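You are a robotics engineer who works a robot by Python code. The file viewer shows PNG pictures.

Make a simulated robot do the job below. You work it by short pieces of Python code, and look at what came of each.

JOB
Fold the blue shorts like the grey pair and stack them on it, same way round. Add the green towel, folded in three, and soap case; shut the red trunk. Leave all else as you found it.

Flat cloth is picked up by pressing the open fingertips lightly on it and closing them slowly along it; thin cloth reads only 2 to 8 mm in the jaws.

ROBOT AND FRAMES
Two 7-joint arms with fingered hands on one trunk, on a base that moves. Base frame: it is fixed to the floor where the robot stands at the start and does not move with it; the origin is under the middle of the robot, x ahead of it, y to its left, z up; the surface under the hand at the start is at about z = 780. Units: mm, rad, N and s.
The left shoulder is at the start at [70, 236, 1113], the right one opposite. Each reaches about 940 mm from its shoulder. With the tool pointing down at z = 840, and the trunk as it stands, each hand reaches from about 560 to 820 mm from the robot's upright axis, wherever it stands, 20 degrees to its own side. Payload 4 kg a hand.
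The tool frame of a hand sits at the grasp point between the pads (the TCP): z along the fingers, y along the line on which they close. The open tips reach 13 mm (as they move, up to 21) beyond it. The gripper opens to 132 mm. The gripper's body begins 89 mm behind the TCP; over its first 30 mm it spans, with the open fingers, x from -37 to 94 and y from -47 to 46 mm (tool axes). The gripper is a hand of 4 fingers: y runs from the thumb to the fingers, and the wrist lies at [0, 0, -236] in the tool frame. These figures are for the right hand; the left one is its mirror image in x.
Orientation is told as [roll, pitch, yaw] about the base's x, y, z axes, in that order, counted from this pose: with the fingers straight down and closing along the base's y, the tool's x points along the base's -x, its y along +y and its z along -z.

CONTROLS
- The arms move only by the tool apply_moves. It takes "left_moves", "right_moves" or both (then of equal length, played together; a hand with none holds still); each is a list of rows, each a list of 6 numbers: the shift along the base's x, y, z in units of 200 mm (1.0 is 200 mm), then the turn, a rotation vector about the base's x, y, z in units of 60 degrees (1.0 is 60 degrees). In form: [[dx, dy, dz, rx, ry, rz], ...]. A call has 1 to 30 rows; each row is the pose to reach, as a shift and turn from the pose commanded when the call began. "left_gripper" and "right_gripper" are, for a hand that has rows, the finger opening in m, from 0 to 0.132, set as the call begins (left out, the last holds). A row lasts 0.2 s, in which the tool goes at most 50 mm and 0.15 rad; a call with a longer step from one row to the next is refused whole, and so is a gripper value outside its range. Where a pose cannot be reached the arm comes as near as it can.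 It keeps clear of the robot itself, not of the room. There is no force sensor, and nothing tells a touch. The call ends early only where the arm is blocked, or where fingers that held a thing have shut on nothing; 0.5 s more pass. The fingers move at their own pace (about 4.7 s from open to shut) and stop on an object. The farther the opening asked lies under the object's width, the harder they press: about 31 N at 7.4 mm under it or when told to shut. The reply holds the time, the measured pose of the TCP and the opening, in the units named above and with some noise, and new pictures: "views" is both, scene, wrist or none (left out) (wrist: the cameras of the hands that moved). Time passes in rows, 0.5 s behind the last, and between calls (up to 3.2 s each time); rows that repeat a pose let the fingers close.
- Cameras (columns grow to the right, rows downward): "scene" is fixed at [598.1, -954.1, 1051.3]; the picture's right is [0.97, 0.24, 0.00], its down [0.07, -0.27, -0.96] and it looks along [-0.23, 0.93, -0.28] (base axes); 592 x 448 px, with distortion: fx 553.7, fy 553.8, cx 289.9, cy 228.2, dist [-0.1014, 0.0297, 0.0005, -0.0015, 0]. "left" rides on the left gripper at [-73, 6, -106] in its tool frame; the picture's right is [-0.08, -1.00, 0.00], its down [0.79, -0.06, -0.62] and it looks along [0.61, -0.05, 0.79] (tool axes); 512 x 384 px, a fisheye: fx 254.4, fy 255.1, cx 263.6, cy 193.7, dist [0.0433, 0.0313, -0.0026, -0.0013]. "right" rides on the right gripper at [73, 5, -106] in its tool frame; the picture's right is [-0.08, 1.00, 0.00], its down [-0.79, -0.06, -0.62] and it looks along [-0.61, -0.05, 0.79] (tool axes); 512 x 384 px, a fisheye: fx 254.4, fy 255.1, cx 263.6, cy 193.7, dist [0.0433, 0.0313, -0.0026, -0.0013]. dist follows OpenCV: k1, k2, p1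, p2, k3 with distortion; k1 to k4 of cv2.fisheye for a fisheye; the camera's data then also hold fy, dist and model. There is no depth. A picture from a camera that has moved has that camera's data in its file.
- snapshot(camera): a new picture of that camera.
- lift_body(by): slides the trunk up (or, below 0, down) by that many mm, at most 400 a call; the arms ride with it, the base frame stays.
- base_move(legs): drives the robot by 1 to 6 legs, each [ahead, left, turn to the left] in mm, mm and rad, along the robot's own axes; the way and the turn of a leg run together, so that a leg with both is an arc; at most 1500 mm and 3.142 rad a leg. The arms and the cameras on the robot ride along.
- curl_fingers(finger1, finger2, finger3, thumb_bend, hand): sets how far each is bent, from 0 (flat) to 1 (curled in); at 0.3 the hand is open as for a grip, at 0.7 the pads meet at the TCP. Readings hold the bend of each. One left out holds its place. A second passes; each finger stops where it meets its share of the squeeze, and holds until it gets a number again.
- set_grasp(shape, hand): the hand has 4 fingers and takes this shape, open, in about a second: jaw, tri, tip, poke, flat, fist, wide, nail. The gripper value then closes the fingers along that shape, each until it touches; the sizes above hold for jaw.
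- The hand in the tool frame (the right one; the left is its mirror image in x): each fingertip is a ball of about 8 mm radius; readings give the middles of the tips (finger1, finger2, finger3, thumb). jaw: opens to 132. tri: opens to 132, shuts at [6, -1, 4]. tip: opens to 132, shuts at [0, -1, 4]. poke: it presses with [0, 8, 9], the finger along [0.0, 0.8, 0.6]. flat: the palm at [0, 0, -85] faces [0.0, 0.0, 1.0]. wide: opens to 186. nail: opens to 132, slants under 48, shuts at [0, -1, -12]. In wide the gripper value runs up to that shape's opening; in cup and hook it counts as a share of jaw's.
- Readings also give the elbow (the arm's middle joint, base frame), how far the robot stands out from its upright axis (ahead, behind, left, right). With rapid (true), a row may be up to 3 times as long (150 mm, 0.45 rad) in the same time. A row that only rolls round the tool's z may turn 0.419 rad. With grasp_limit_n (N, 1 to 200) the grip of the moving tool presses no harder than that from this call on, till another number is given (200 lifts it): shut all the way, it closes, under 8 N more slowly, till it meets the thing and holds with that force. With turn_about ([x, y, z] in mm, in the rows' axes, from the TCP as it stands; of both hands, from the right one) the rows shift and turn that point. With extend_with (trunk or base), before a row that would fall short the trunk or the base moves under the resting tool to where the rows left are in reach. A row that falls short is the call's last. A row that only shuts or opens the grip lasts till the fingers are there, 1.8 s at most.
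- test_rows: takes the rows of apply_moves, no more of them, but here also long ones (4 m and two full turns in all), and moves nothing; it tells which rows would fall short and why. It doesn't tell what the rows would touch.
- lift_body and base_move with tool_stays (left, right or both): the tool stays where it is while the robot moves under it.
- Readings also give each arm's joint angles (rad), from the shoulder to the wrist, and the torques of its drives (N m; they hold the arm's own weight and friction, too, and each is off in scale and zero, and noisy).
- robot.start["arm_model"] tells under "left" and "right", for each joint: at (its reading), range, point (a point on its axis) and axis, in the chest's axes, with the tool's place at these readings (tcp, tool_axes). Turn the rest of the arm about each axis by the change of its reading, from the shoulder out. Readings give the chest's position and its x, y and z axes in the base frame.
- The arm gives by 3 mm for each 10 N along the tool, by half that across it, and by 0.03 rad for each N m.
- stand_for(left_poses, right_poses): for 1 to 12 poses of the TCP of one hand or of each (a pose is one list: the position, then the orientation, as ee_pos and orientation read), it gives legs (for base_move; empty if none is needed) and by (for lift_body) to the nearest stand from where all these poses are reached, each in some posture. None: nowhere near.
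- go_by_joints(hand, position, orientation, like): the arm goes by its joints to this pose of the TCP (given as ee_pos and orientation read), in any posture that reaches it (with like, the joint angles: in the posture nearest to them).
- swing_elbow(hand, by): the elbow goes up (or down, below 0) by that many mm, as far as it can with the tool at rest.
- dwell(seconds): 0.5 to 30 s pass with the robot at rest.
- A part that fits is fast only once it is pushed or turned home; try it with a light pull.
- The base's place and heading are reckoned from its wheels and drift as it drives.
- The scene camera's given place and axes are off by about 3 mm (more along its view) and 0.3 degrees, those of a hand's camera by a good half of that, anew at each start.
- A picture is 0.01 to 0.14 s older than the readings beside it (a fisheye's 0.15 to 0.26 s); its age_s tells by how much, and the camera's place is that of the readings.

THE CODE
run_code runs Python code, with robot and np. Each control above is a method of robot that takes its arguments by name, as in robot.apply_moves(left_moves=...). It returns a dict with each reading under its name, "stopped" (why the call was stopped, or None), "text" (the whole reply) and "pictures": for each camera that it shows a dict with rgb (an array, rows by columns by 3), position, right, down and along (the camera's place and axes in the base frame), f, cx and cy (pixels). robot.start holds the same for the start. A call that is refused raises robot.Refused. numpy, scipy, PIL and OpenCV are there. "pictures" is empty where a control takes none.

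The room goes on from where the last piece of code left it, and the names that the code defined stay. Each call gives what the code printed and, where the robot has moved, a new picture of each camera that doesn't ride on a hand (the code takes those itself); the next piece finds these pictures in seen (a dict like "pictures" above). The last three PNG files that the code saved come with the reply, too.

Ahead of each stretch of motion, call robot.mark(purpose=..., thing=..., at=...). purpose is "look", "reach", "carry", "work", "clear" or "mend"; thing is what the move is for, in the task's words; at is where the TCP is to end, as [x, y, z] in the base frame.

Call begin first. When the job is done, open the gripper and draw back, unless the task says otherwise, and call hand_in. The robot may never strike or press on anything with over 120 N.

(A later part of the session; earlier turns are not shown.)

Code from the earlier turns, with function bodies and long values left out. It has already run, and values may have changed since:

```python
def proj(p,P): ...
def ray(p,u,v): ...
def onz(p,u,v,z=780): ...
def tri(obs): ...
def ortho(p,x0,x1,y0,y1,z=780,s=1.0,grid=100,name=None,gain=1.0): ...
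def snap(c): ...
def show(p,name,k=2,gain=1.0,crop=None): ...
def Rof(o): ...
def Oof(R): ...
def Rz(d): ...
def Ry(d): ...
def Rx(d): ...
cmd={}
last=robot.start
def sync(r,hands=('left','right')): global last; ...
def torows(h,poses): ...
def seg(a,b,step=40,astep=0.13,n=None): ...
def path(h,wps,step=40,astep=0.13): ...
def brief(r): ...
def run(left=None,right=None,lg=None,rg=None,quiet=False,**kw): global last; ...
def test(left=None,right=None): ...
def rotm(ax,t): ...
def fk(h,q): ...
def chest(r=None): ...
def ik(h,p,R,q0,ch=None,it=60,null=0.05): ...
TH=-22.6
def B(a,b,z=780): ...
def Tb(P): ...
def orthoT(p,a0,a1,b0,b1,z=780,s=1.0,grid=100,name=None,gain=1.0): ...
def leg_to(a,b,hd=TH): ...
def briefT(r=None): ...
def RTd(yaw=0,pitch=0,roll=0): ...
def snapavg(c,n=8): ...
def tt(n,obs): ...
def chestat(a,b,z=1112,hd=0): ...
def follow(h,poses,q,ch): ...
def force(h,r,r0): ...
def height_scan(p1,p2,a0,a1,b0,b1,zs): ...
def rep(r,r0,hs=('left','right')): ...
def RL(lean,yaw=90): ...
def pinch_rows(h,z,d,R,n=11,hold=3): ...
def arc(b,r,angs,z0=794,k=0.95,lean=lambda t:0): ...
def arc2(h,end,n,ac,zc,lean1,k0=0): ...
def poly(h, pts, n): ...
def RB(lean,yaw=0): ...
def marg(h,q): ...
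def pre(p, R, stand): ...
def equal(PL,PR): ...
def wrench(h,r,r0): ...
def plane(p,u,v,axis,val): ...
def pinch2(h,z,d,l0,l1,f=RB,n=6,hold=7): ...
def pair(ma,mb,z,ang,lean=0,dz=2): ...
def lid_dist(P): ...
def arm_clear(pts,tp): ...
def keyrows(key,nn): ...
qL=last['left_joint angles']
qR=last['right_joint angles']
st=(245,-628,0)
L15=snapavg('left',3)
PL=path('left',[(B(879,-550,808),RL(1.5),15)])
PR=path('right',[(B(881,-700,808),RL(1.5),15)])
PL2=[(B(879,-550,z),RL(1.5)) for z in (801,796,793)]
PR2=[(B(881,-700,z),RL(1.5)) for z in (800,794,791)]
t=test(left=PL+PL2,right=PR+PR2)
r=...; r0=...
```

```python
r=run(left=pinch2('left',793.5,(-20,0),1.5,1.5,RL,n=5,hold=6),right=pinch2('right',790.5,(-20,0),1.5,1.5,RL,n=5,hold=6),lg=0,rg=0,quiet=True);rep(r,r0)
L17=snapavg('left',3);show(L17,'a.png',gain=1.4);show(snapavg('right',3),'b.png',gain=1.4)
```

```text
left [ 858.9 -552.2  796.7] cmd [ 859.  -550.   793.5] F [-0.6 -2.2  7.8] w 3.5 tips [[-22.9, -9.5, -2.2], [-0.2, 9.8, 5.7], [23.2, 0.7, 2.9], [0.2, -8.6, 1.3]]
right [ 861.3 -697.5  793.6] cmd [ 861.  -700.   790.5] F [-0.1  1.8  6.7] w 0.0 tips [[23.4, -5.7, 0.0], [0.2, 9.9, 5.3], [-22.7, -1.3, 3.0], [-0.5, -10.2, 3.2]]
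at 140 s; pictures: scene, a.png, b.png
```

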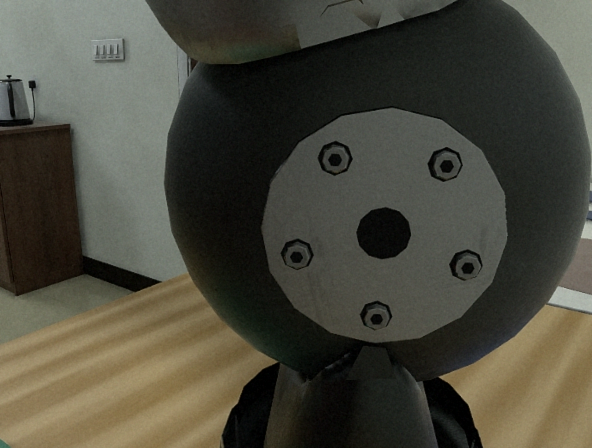

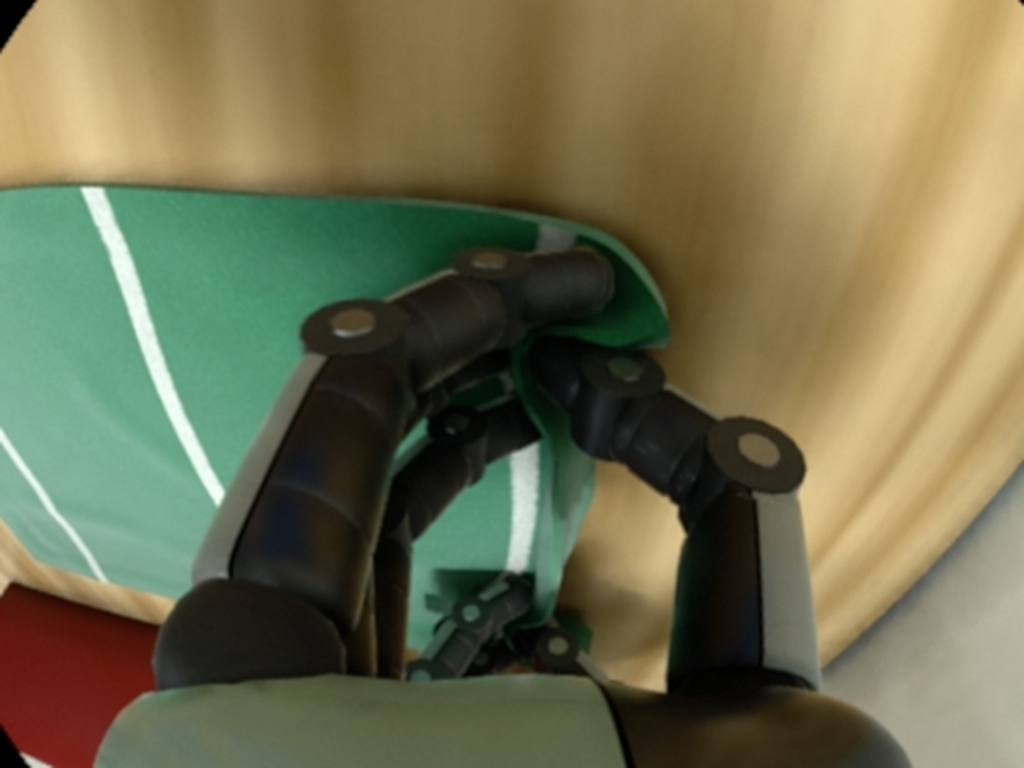

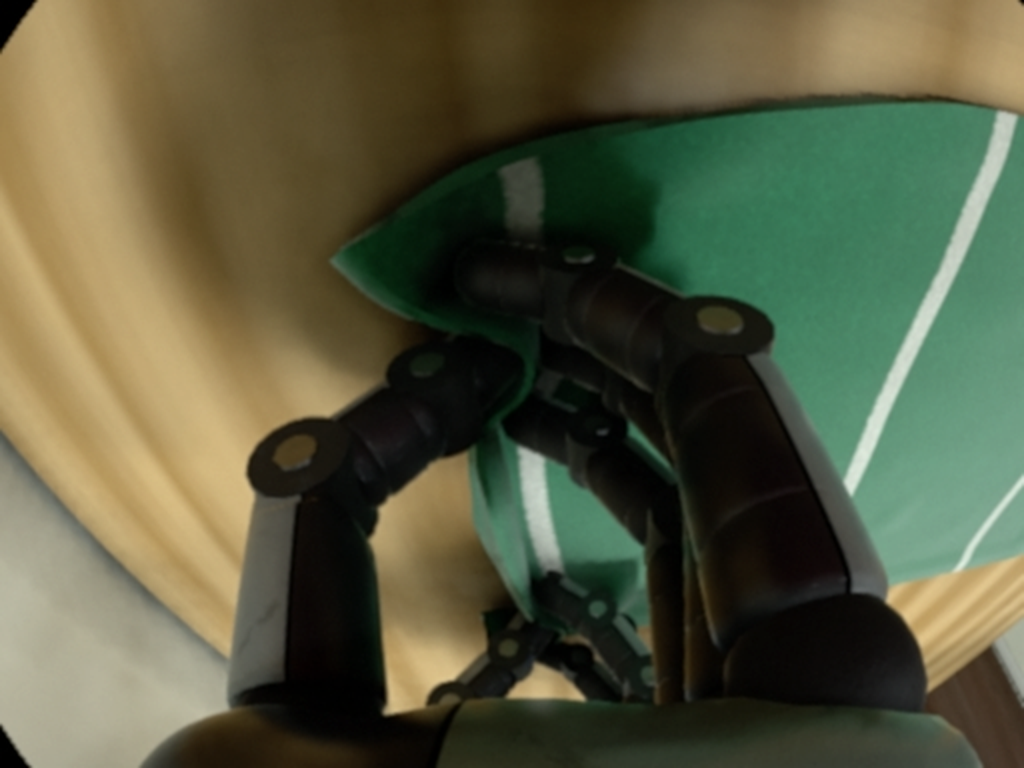

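```python
pts=[(858,803,1),(853,818,0),(842,837,-2),(825,853,-4),(804,864,-7),(782,868,-10),(760,862,-13),(740,849,-16),(722,832,-19),(710,818,-22),(704,810,-24)]
PL=[(B(a,-550,z),RL(l)) for a,z,l in pts];PR=[(B(a+2,-700,z-3),RL(l)) for a,z,l in pts]
t=test(left=PL,right=PR)
if 'every row' in t['text']:
    robot.mark(purpose='work',thing='green towel',at=list(PL[-1][0]))
    r=run(left=PL,right=PR)
    L17=snapavg('left',3);R17=snapavg('right',3);show(L17,'c.png',gain=1.4)
    orthoT(L17,480,850,-820,-450,z=785,s=0.5,grid=50,name='a.png',gain=1.4)
    orthoT(R17,480,850,-820,-450,z=782,s=0.5,grid=50,name='b.png',gain=1.4)
```

```text
every row is in reach
left fingertips at the last pose, as now bent (base frame): [[456.0, -761.0, 817.0], [431.0, -776.0, 801.0], [431.0, -800.0, 808.0], [446.0, -782.0, 814.0]]
right fingertips at the last pose, as now bent (base frame): [[379.0, -941.0, 809.0], [377.0, -915.0, 799.0], [393.0, -897.0, 805.0], [392.0, -921.0, 808.0]]
t 142.4 stopped None base [-15.6, -674.4, -0.384] chest z 1274.9
  left [437.2, -779.8, 811.3] [-23.9   0.4  67.3] w 2.2 q [ 1.57  0.28 -2.18  2.03 -1.05 -0.68  0.11] elb [ 480. -546. 1257.]
  right [383.7, -915.4, 807.5] [-23.9   0.1  67.8] w 0.0 q [ 1.54  0.27 -2.15  2.   -1.08 -0.68  0.11] elb [  248. -1112.  1248.]
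at 143 s; pictures: scene, c.png, a.png, b.png
```

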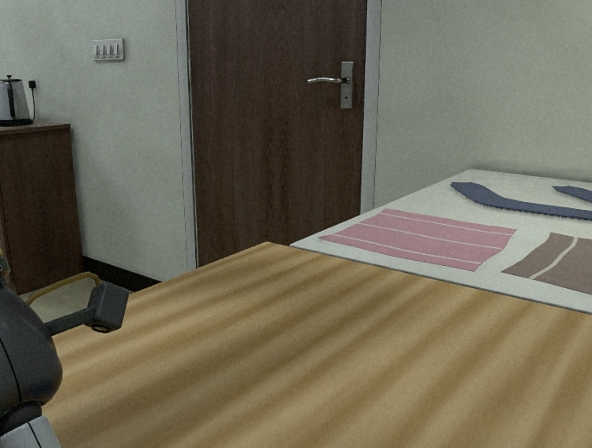

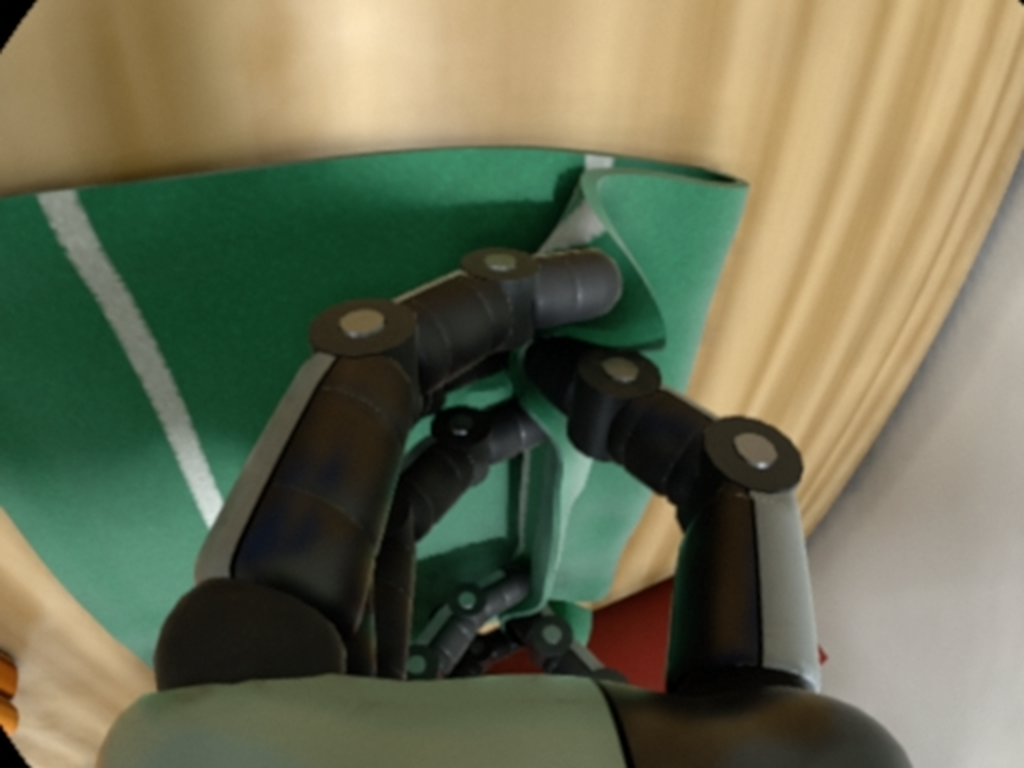

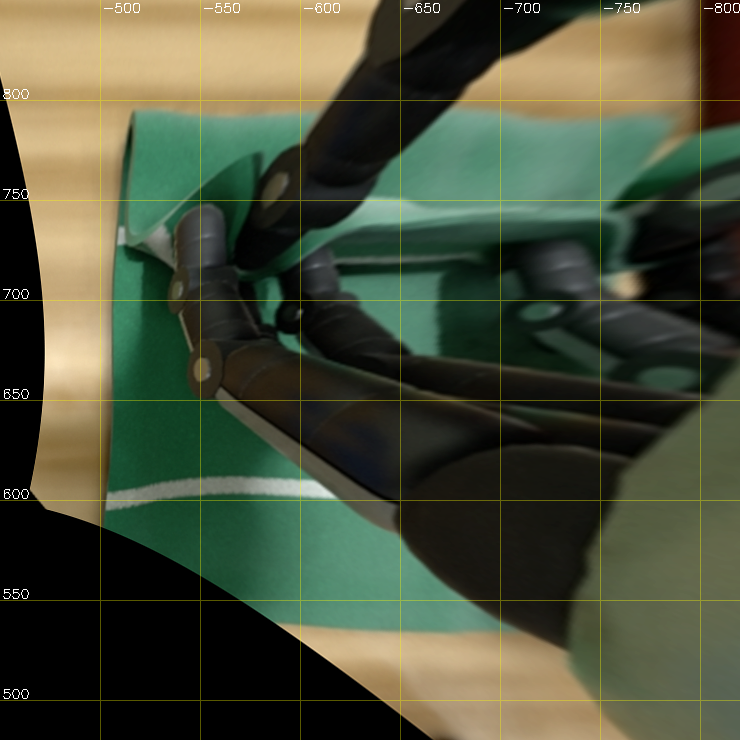

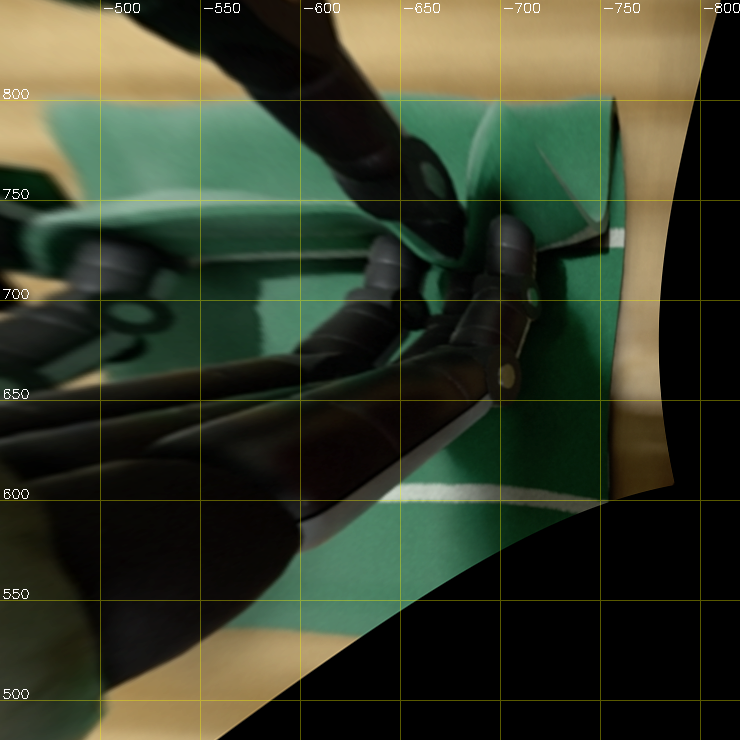

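```python
key=[(704,810,-24),(698,810,-18),(670,808,-6),(620,808,0),(590,822,-1),(565,835,-1.5)]
rows=keyrows(key,[3,3,4,2,2])
PL=[(B(a,-550,z),RL(l)) for a,z,l in rows];PR=[(B(a+2,-700,z-3),RL(l)) for a,z,l in rows]
t=test(left=PL,right=PR)
if 'every row' in t['text']:
    robot.mark(purpose='reach',thing='green towel',at=list(PL[-1][0]))
    r=run(left=PL,right=PR,lg=40,rg=40)
    L17=snapavg('left',3);R17=snapavg('right',3);show(L17,'c.png',gain=1.4)
    orthoT(L17,450,850,-820,-450,z=783,s=0.5,grid=50,name='a.png',gain=1.4)
    orthoT(R17,450,850,-820,-450,z=780,s=0.5,grid=50,name='b.png',gain=1.4)
```

```text
every row is in reach
left fingertips at the last pose, as now bent (base frame): [[329.0, -708.0, 838.0], [300.0, -721.0, 830.0], [303.0, -747.0, 832.0], [317.0, -728.0, 836.0]]
right fingertips at the last pose, as now bent (base frame): [[252.0, -888.0, 832.0], [246.0, -860.0, 827.0], [265.0, -843.0, 829.0], [264.0, -868.0, 829.0]]
t 149.5 stopped None base [-15.6, -674.4, -0.384] chest z 1273.0
  left [309.8, -724.5, 835.8] [-1.2 -0.1 67.4] w 40.2 q [ 1.61  0.3  -2.09  2.24 -1.14 -0.3   0.3 ] elb [ 481. -540. 1271.]
  right [254.1, -863.2, 832.7] [-1.8  0.  67.5] w 39.4 q [ 1.56  0.3  -2.05  2.22 -1.2  -0.33  0.3 ] elb [  244. -1119.  1255.]
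at 149 s; pictures: scene, c.png, a.png, b.png
```

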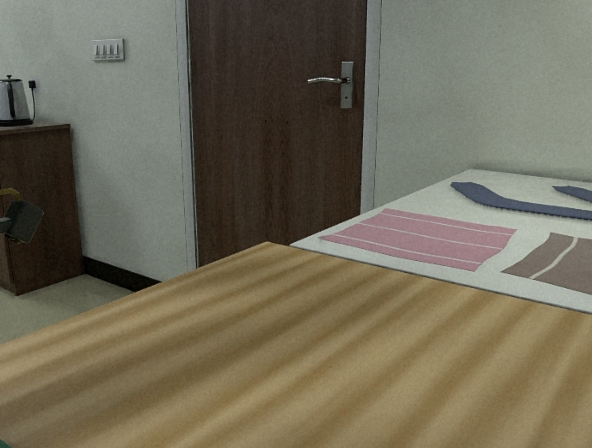

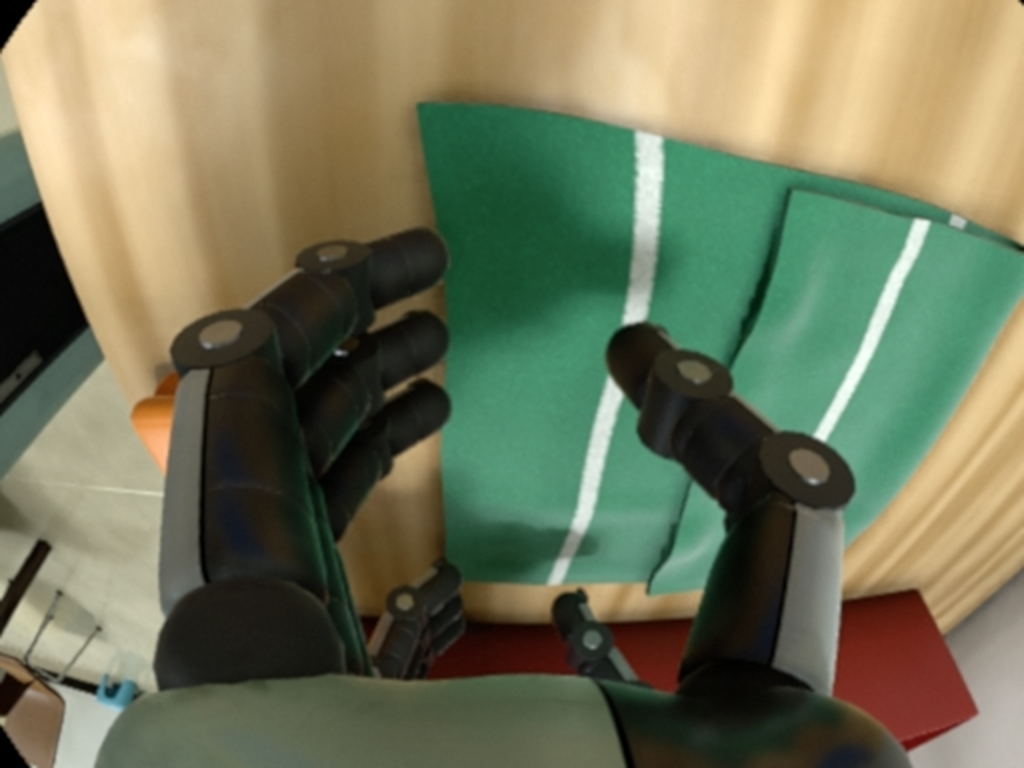

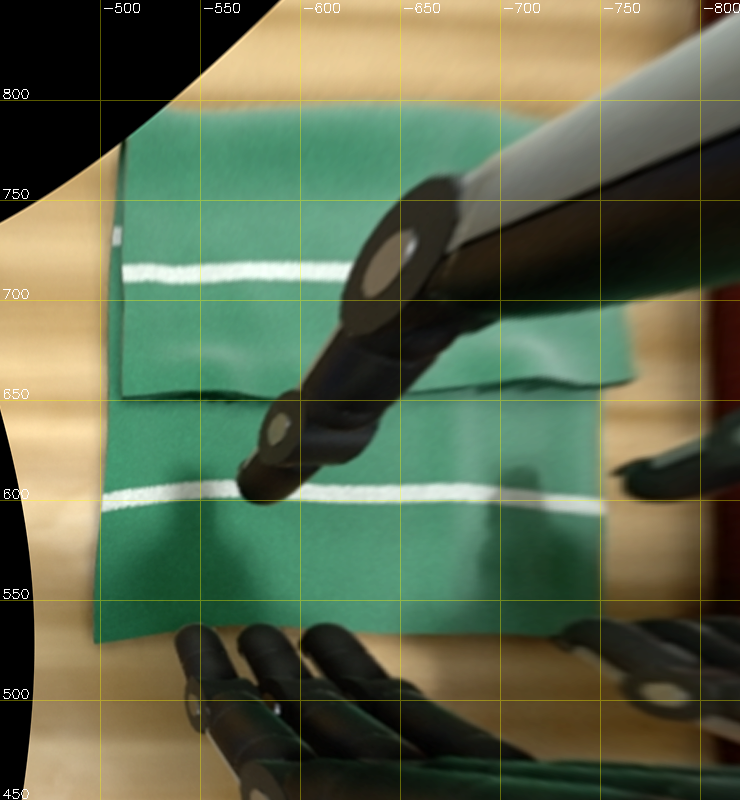

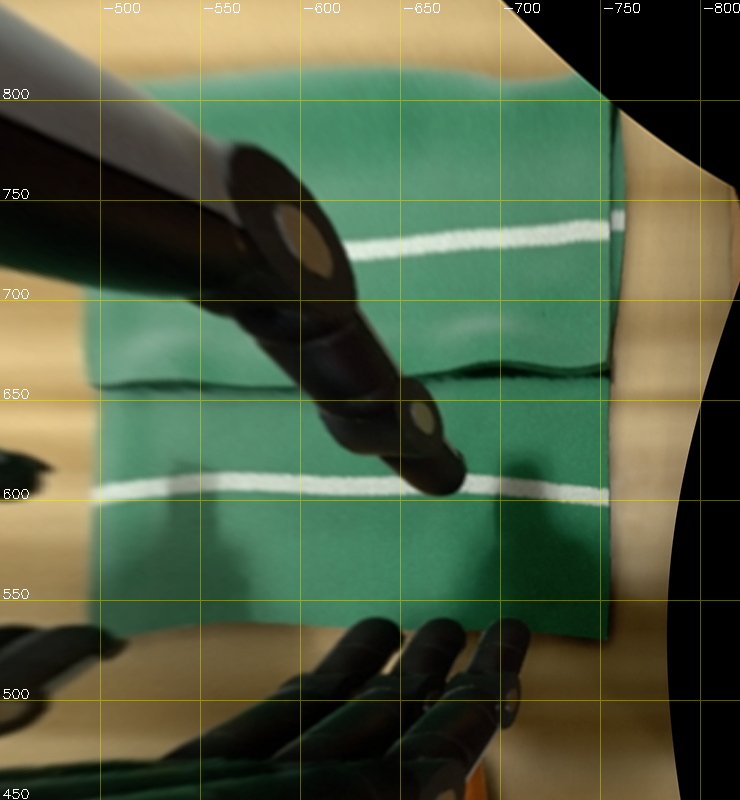

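```python
PL=path('left',[(B(562,-547,808),RL(-1),14)]);PR=path('right',[(B(561,-699,806),RL(-1),14)])
PL2=[(B(562,-547,z),RL(-1)) for z in (801,796,793.5)];PR2=[(B(561,-699,z),RL(-1)) for z in (800,794,791)]
r0=run(left=PL,right=PR,quiet=True)
r=run(left=PL2,right=PR2,quiet=True);rep(r,r0)
show(snapavg('left',3),'a.png',gain=1.4);show(snapavg('right',3),'b.png',gain=1.4)
```

```text
left [ 560.6 -546.5  796.5] cmd [ 562.  -547.   793.5] F [-0.9  2.8  6.1] w 40.2 tips [[-22.8, 28.0, 4.6], [-0.3, 27.6, 4.9], [23.3, 28.5, 5.0], [-0.3, -29.9, 3.9]]
right [ 560.9 -698.4  794.7] cmd [ 561. -699.  791.] F [-1.4 -0.8  9.1] w 39.7 tips [[23.6, 28.8, 5.1], [0.0, 27.6, 4.9], [-23.6, 28.3, 4.9], [-0.2, -30.6, 4.2]]
at 151 s; pictures: scene, a.png, b.png
```

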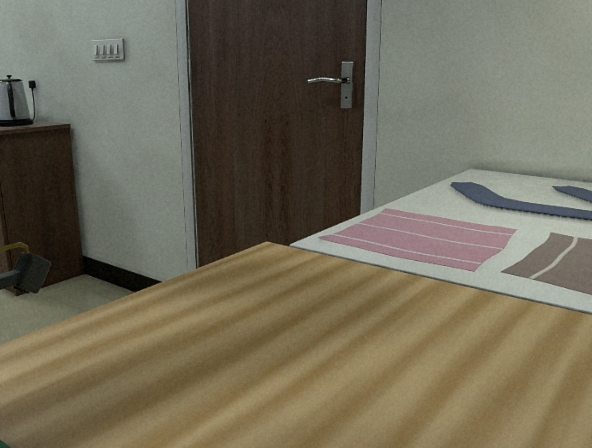

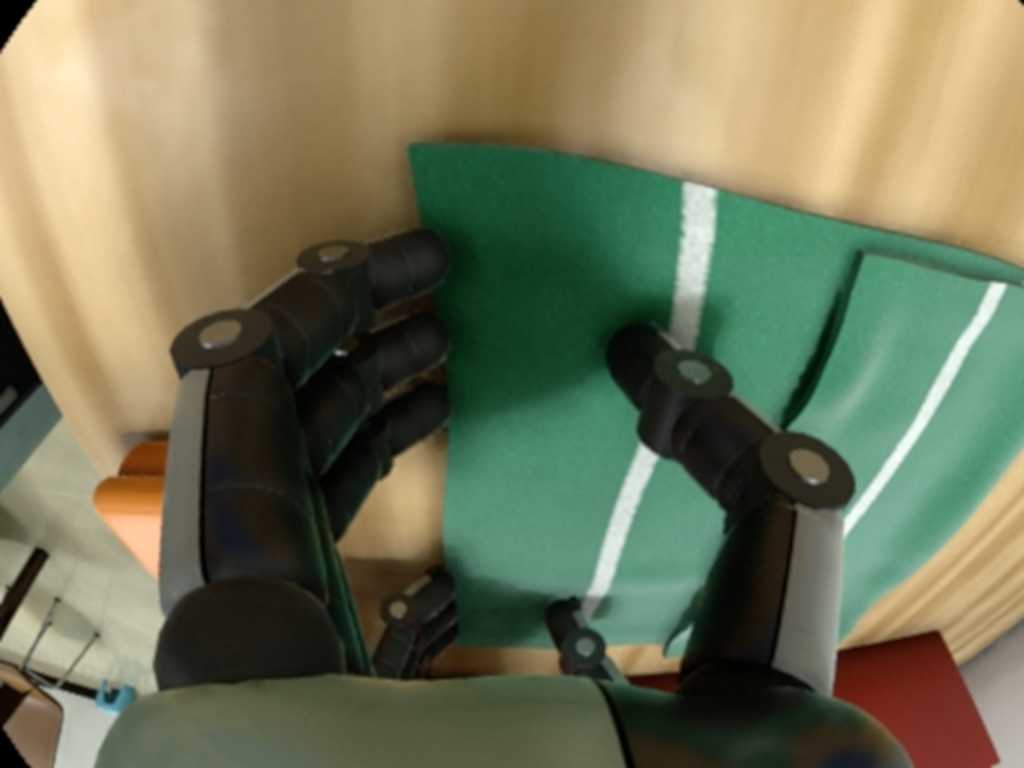

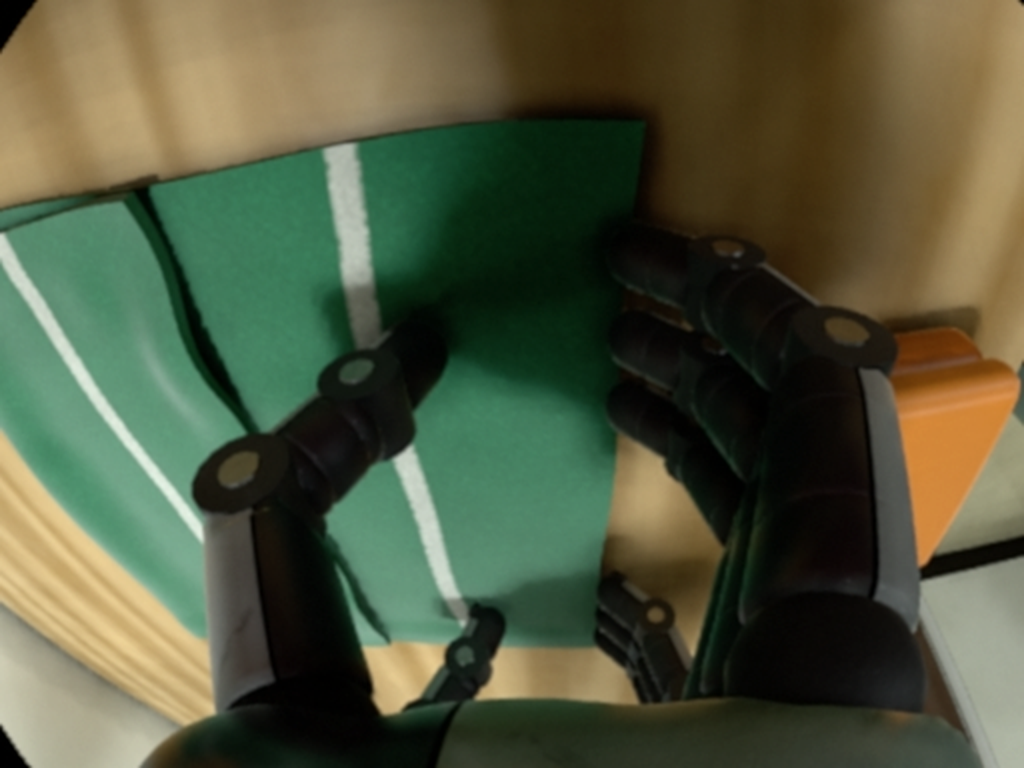

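```python
r=run(left=pinch2('left',793,(18,0),-1,0,RL,n=5,hold=6),right=pinch2('right',791,(18,0),-1,0,RL,n=5,hold=6),lg=0,rg=0,quiet=True);rep(r,r0)
L17=snapavg('left',3);R17=snapavg('right',3);show(L17,'a.png',gain=1.4);show(R17,'b.png',gain=1.4)
orthoT(L17,450,850,-820,-450,z=783,s=0.5,grid=50,name='c.png',gain=1.4)
```

```text
left [ 578.7 -547.9  796.8] cmd [ 580. -547.  793.] F [-2.3  1.2 10.5] w 0.0 tips [[-22.7, 4.8, 5.2], [0.4, 10.0, 5.3], [22.6, 3.0, 6.5], [0.4, -13.9, 4.2]]
right [ 579.2 -697.7  793.9] cmd [ 579. -699.  791.] F [-0.8 -0.1  8.3] w 1.1 tips [[23.0, -4.2, 2.6], [0.7, 8.3, 5.4], [-23.0, 0.9, 3.9], [0.0, -12.6, 2.0]]
at 154 s; pictures: scene, a.png, b.png, c.png
```

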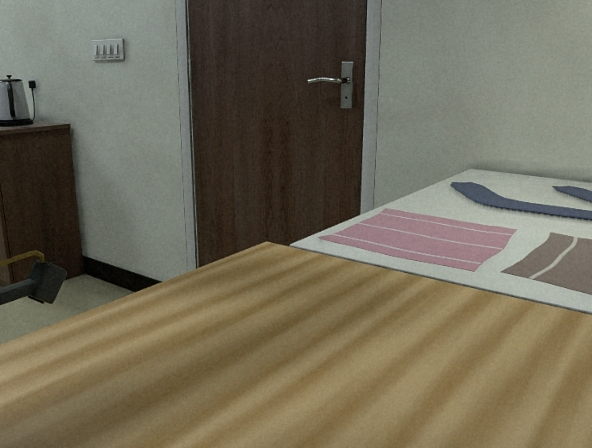

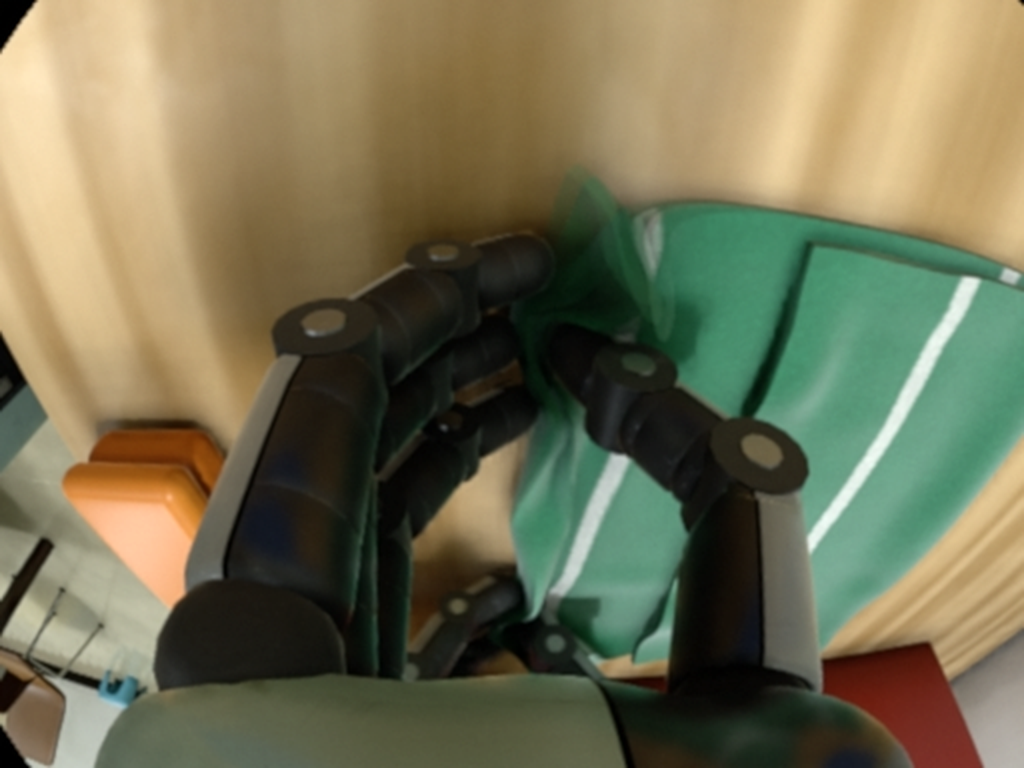

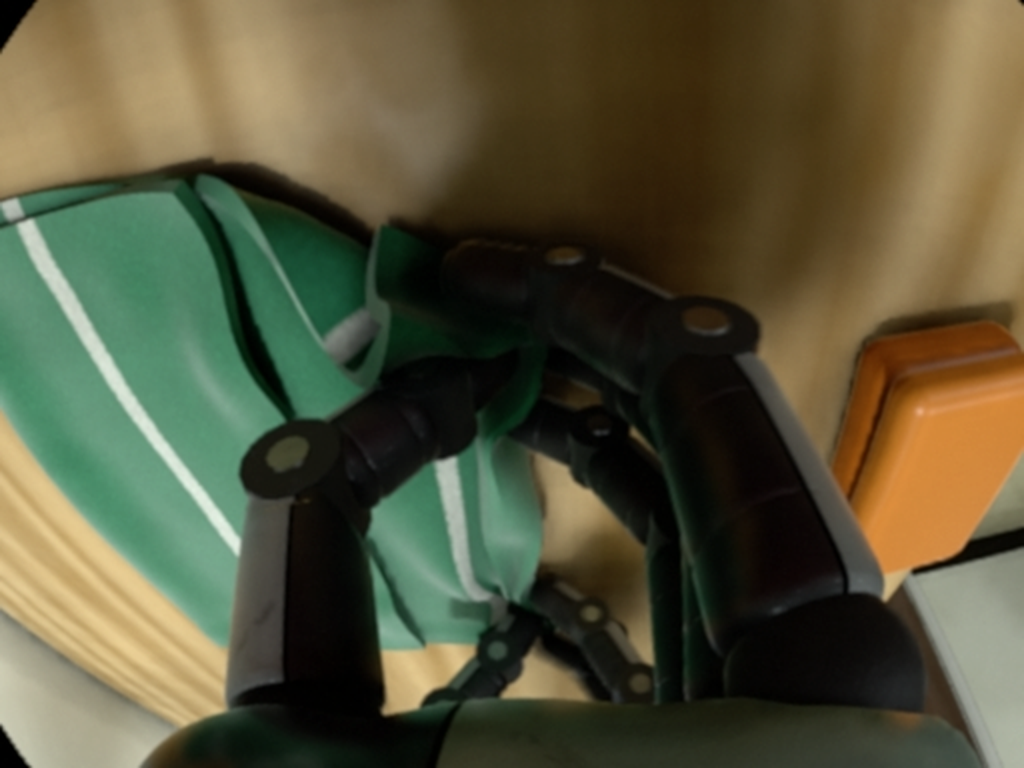

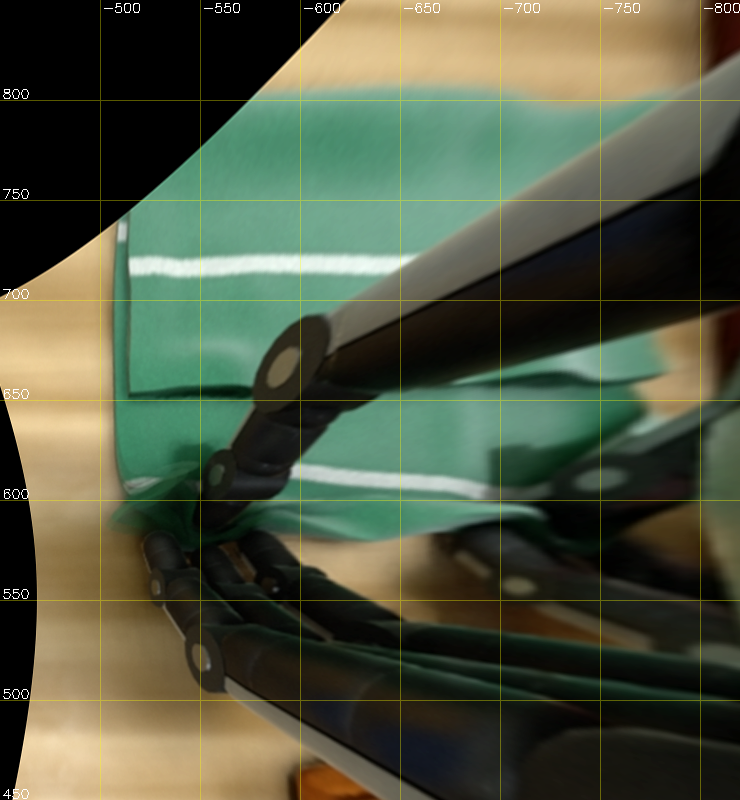

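```python
pts=[(581,803,0),(586,817,2),(596,833,4),(611,847,7),(630,856,10),(651,859,13),(672,855,16),(691,845,18),(706,832,20),(717,821,22),(722,814,22)]
PL=[(B(a,-547,z),RL(l)) for a,z,l in pts];PR=[(B(a+3,-699,z-3),RL(l)) for a,z,l in pts]
t=test(left=PL,right=PR)
if 'every row' in t['text']:
    robot.mark(purpose='work',thing='green towel',at=list(PL[-1][0]))
    r=run(left=PL,right=PR)
    L17=snapavg('left',3);R17=snapavg('right',3);show(R17,'c.png',gain=1.4)
    orthoT(L17,550,850,-820,-450,z=787,s=0.4,grid=50,name='a.png',gain=1.4)
    orthoT(R17,550,850,-820,-450,z=784,s=0.4,grid=50,name='b.png',gain=1.4)
```

```text
every row is in reach
left fingertips at the last pose, as now bent (base frame): [[470.0, -764.0, 812.0], [446.0, -779.0, 814.0], [446.0, -804.0, 809.0], [464.0, -786.0, 808.0]]
right fingertips at the last pose, as now bent (base frame): [[401.0, -949.0, 808.0], [391.0, -920.0, 809.0], [409.0, -902.0, 808.0], [409.0, -927.0, 805.0]]
t 157.1 stopped None base [-15.6, -674.4, -0.384] chest z 1274.8
  left [454.3, -784.6, 815.2] [22.2  0.6 67.2] w 0.0 q [ 1.56  0.15 -2.14  1.29 -1.17  0.5  -0.46] elb [ 469. -591. 1256.]
  right [401.4, -921.1, 811.7] [22.   0.  67.6] w 0.3 q [ 1.53  0.13 -2.11  1.24 -1.21  0.48 -0.46] elb [  272. -1068.  1246.]
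at 157 s; pictures: scene, c.png, a.png, b.png
```

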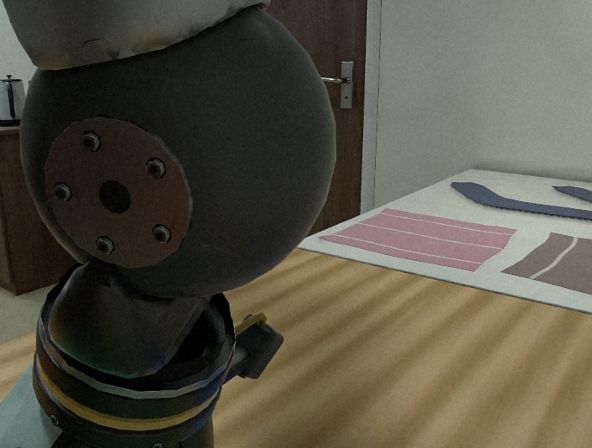

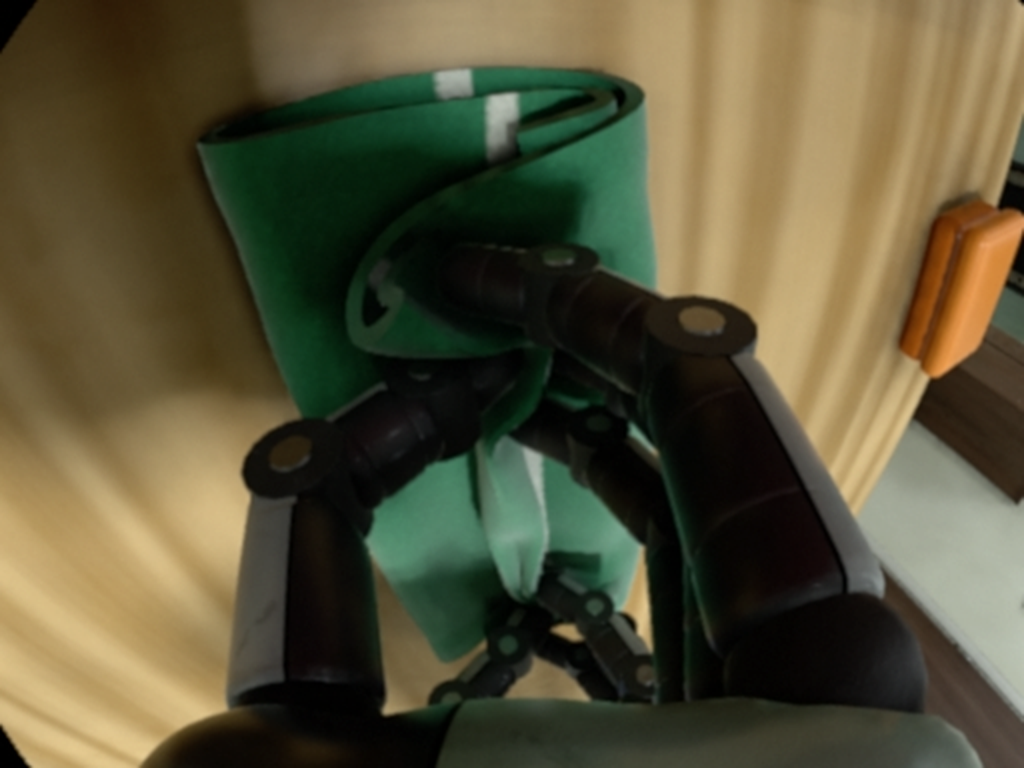

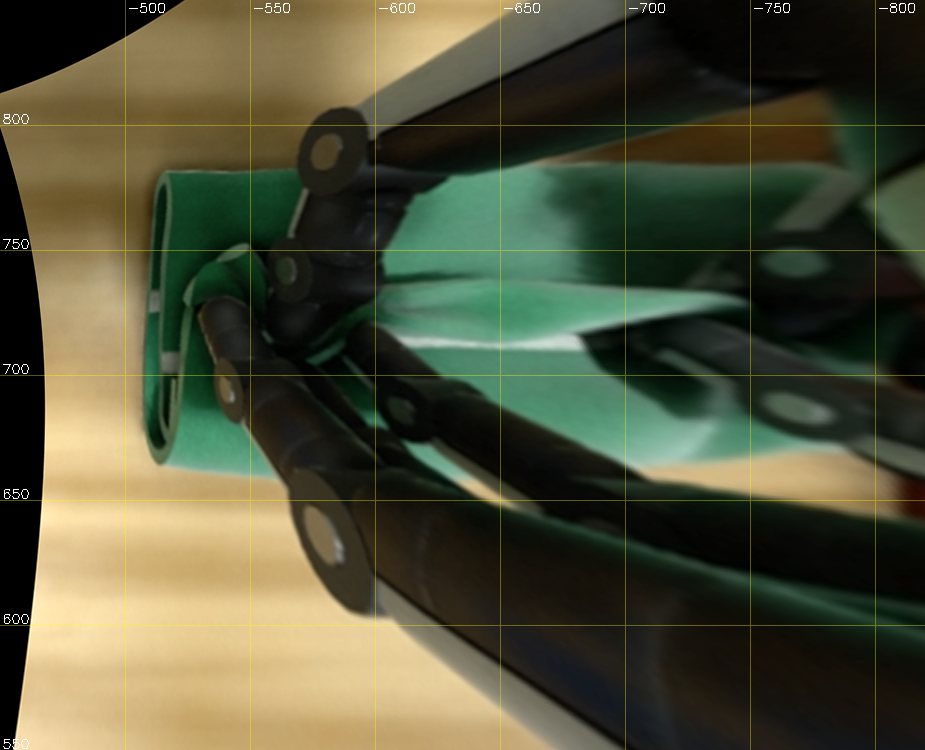

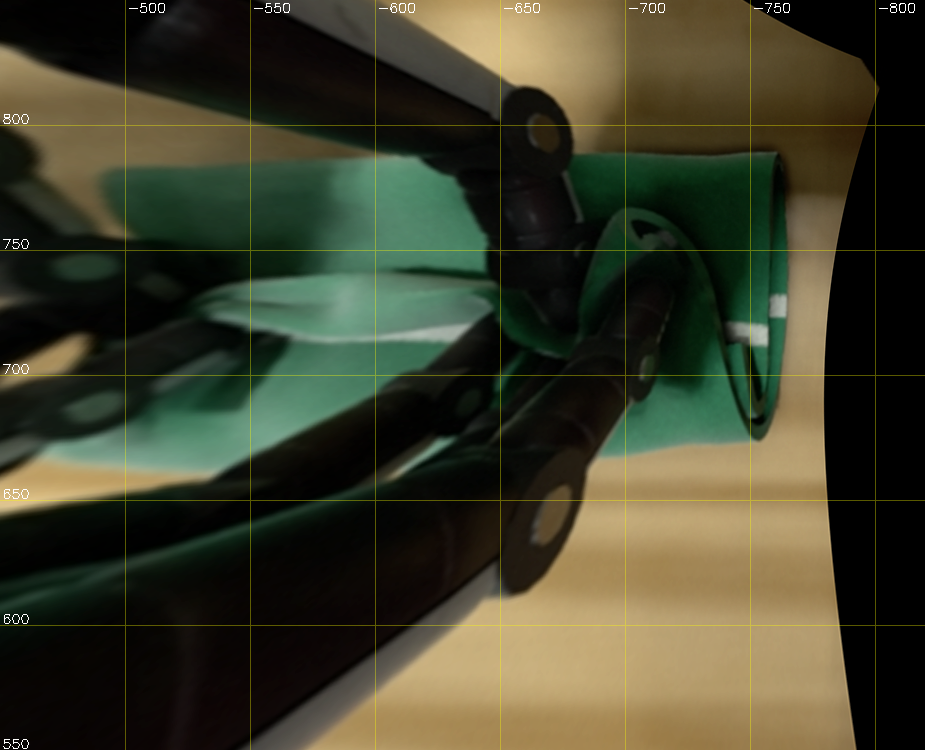

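```python
pts=[(712,824,20),(695,836,16),(672,846,12),(648,850,8),(625,845,5),(606,832,3)]
PL=[(B(a,-547,z),RL(l)) for a,z,l in pts];PR=[(B(a+3,-699,z-3),RL(l)) for a,z,l in pts]
robot.mark(purpose='mend',thing='green towel',at=list(PL[-1][0]))
r=run(left=PL,right=PR)
L17=snapavg('left',3);R17=snapavg('right',3);show(R17,'c.png',gain=1.4);show(L17,'b.png',gain=1.4)
orthoT(L17,550,850,-820,-450,z=785,s=0.4,grid=50,name='a.png',gain=1.4)
```

```text
t 158.8 stopped None base [-15.6, -674.4, -0.384] chest z 1275.8
  left [347.8, -739.9, 833.8] [ 3.3  0.1 67.1] w 0.0 q [ 1.61  0.35 -2.07  2.08 -1.11 -0.14  0.09] elb [ 484. -524. 1274.]
  right [294.4, -877.1, 830.4] [ 2.8 -0.3 67.4] w 0.3 q [ 1.57  0.34 -2.03  2.05 -1.14 -0.16  0.1 ] elb [  236. -1130.  1262.]
at 159 s; pictures: scene, c.png, b.png, a.png
```

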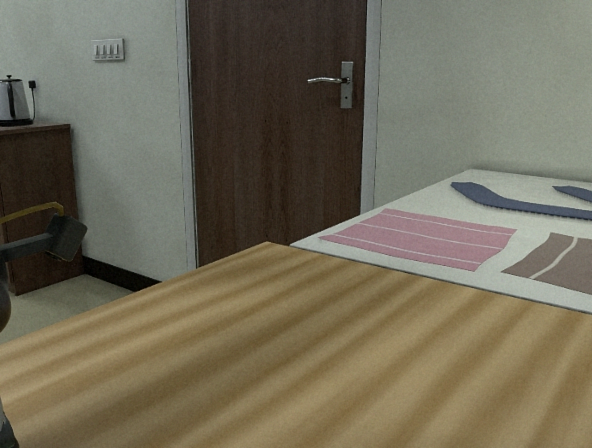

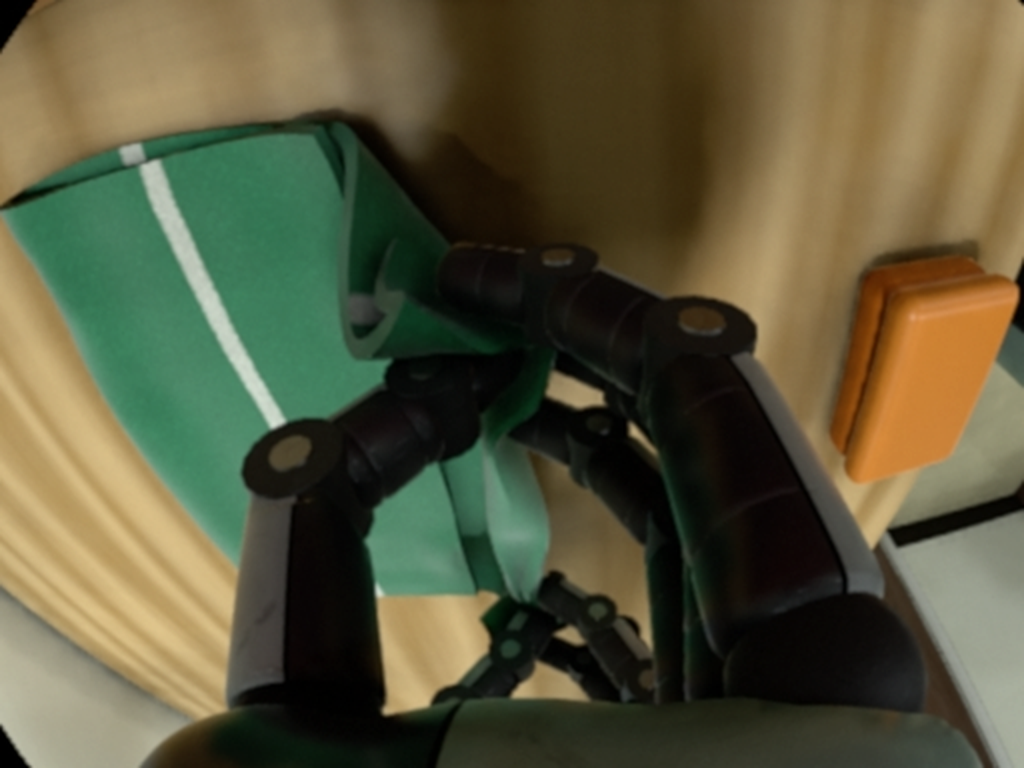

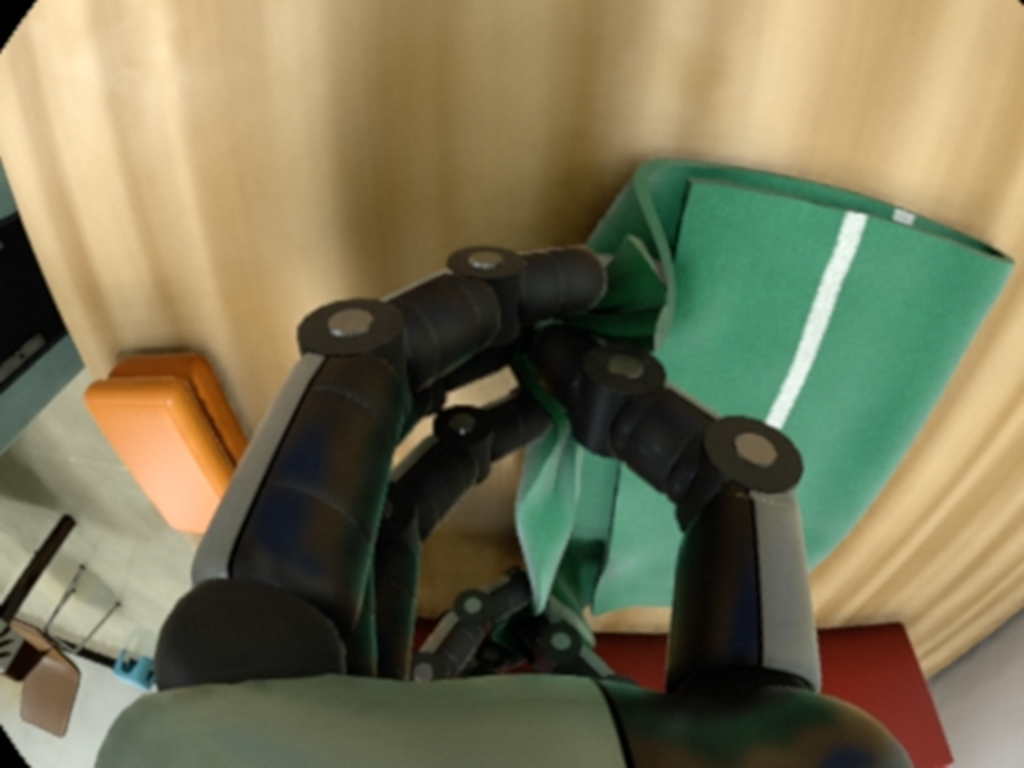

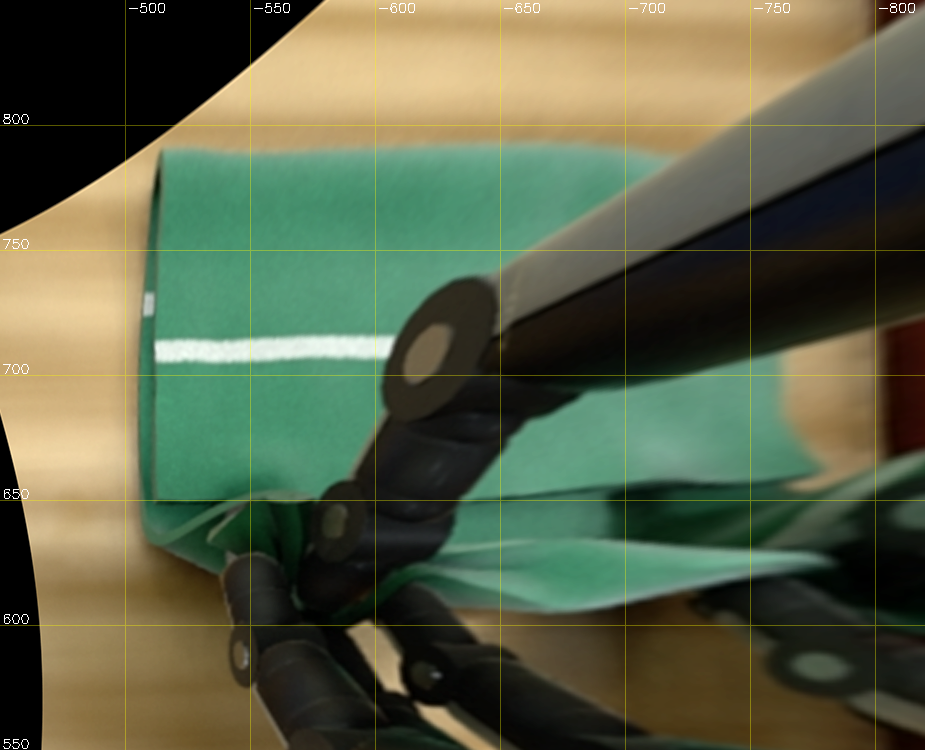

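```python
pts=[(622,839,6),(642,842,10),(662,838,14),(680,829,18),(692,819,21),(697,814,22)]
PL=[(B(a,-547,z),RL(l)) for a,z,l in pts];PR=[(B(a+1,-699,z-3),RL(l)) for a,z,l in pts]
robot.mark(purpose='work',thing='green towel',at=list(PL[-1][0]))
r=run(left=PL,right=PR,quiet=True)
R17=snapavg('right',3);show(R17,'c.png',gain=1.4)
key=[(697,814,22),(702,814,17),(730,812,6),(790,812,0),(810,835,0),(800,880,0)]
rows=keyrows(key,[3,3,5,2,2])
PL=[(B(a,-547,z),RL(l)) for a,z,l in rows];PR=[(B(a+1,-699,z-3),RL(l)) for a,z,l in rows]
t=test(left=PL,right=PR)
if 'every row' in t['text']:
    robot.mark(purpose='clear',thing='green towel',at=list(PL[-1][0]))
    r=run(left=PL,right=PR,lg=46,rg=46)
    L18=snapavg('left',3);R18=snapavg('right',3)
    orthoT(L18,550,850,-820,-450,z=787,s=0.4,grid=50,name='a.png',gain=1.4)
    orthoT(R18,550,850,-820,-450,z=784,s=0.4,grid=50,name='b.png',gain=1.4)
```

```text
every row is in reach
left fingertips at the last pose, as now bent (base frame): [[544.0, -795.0, 881.0], [518.0, -809.0, 874.0], [520.0, -834.0, 875.0], [536.0, -816.0, 878.0]]
right fingertips at the last pose, as now bent (base frame): [[472.0, -978.0, 878.0], [462.0, -949.0, 871.0], [481.0, -932.0, 874.0], [480.0, -957.0, 875.0]]
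t 164.6 stopped None base [-15.6, -674.4, -0.384] chest z 1275.0
  left [526.7, -813.0, 881.1] [ 0.1  0.2 67.4] w 46.2 q [ 1.73  0.26 -2.08  1.52 -1.1   0.18 -0.32] elb [ 476. -555. 1315.]
  right [469.8, -952.6, 876.9] [ 0.1  0.  67.5] w 45.9 q [ 1.69  0.25 -2.03  1.49 -1.15  0.15 -0.32] elb [  253. -1104.  1302.]
at 165 s; pictures: scene, c.png, a.png, b.png
```

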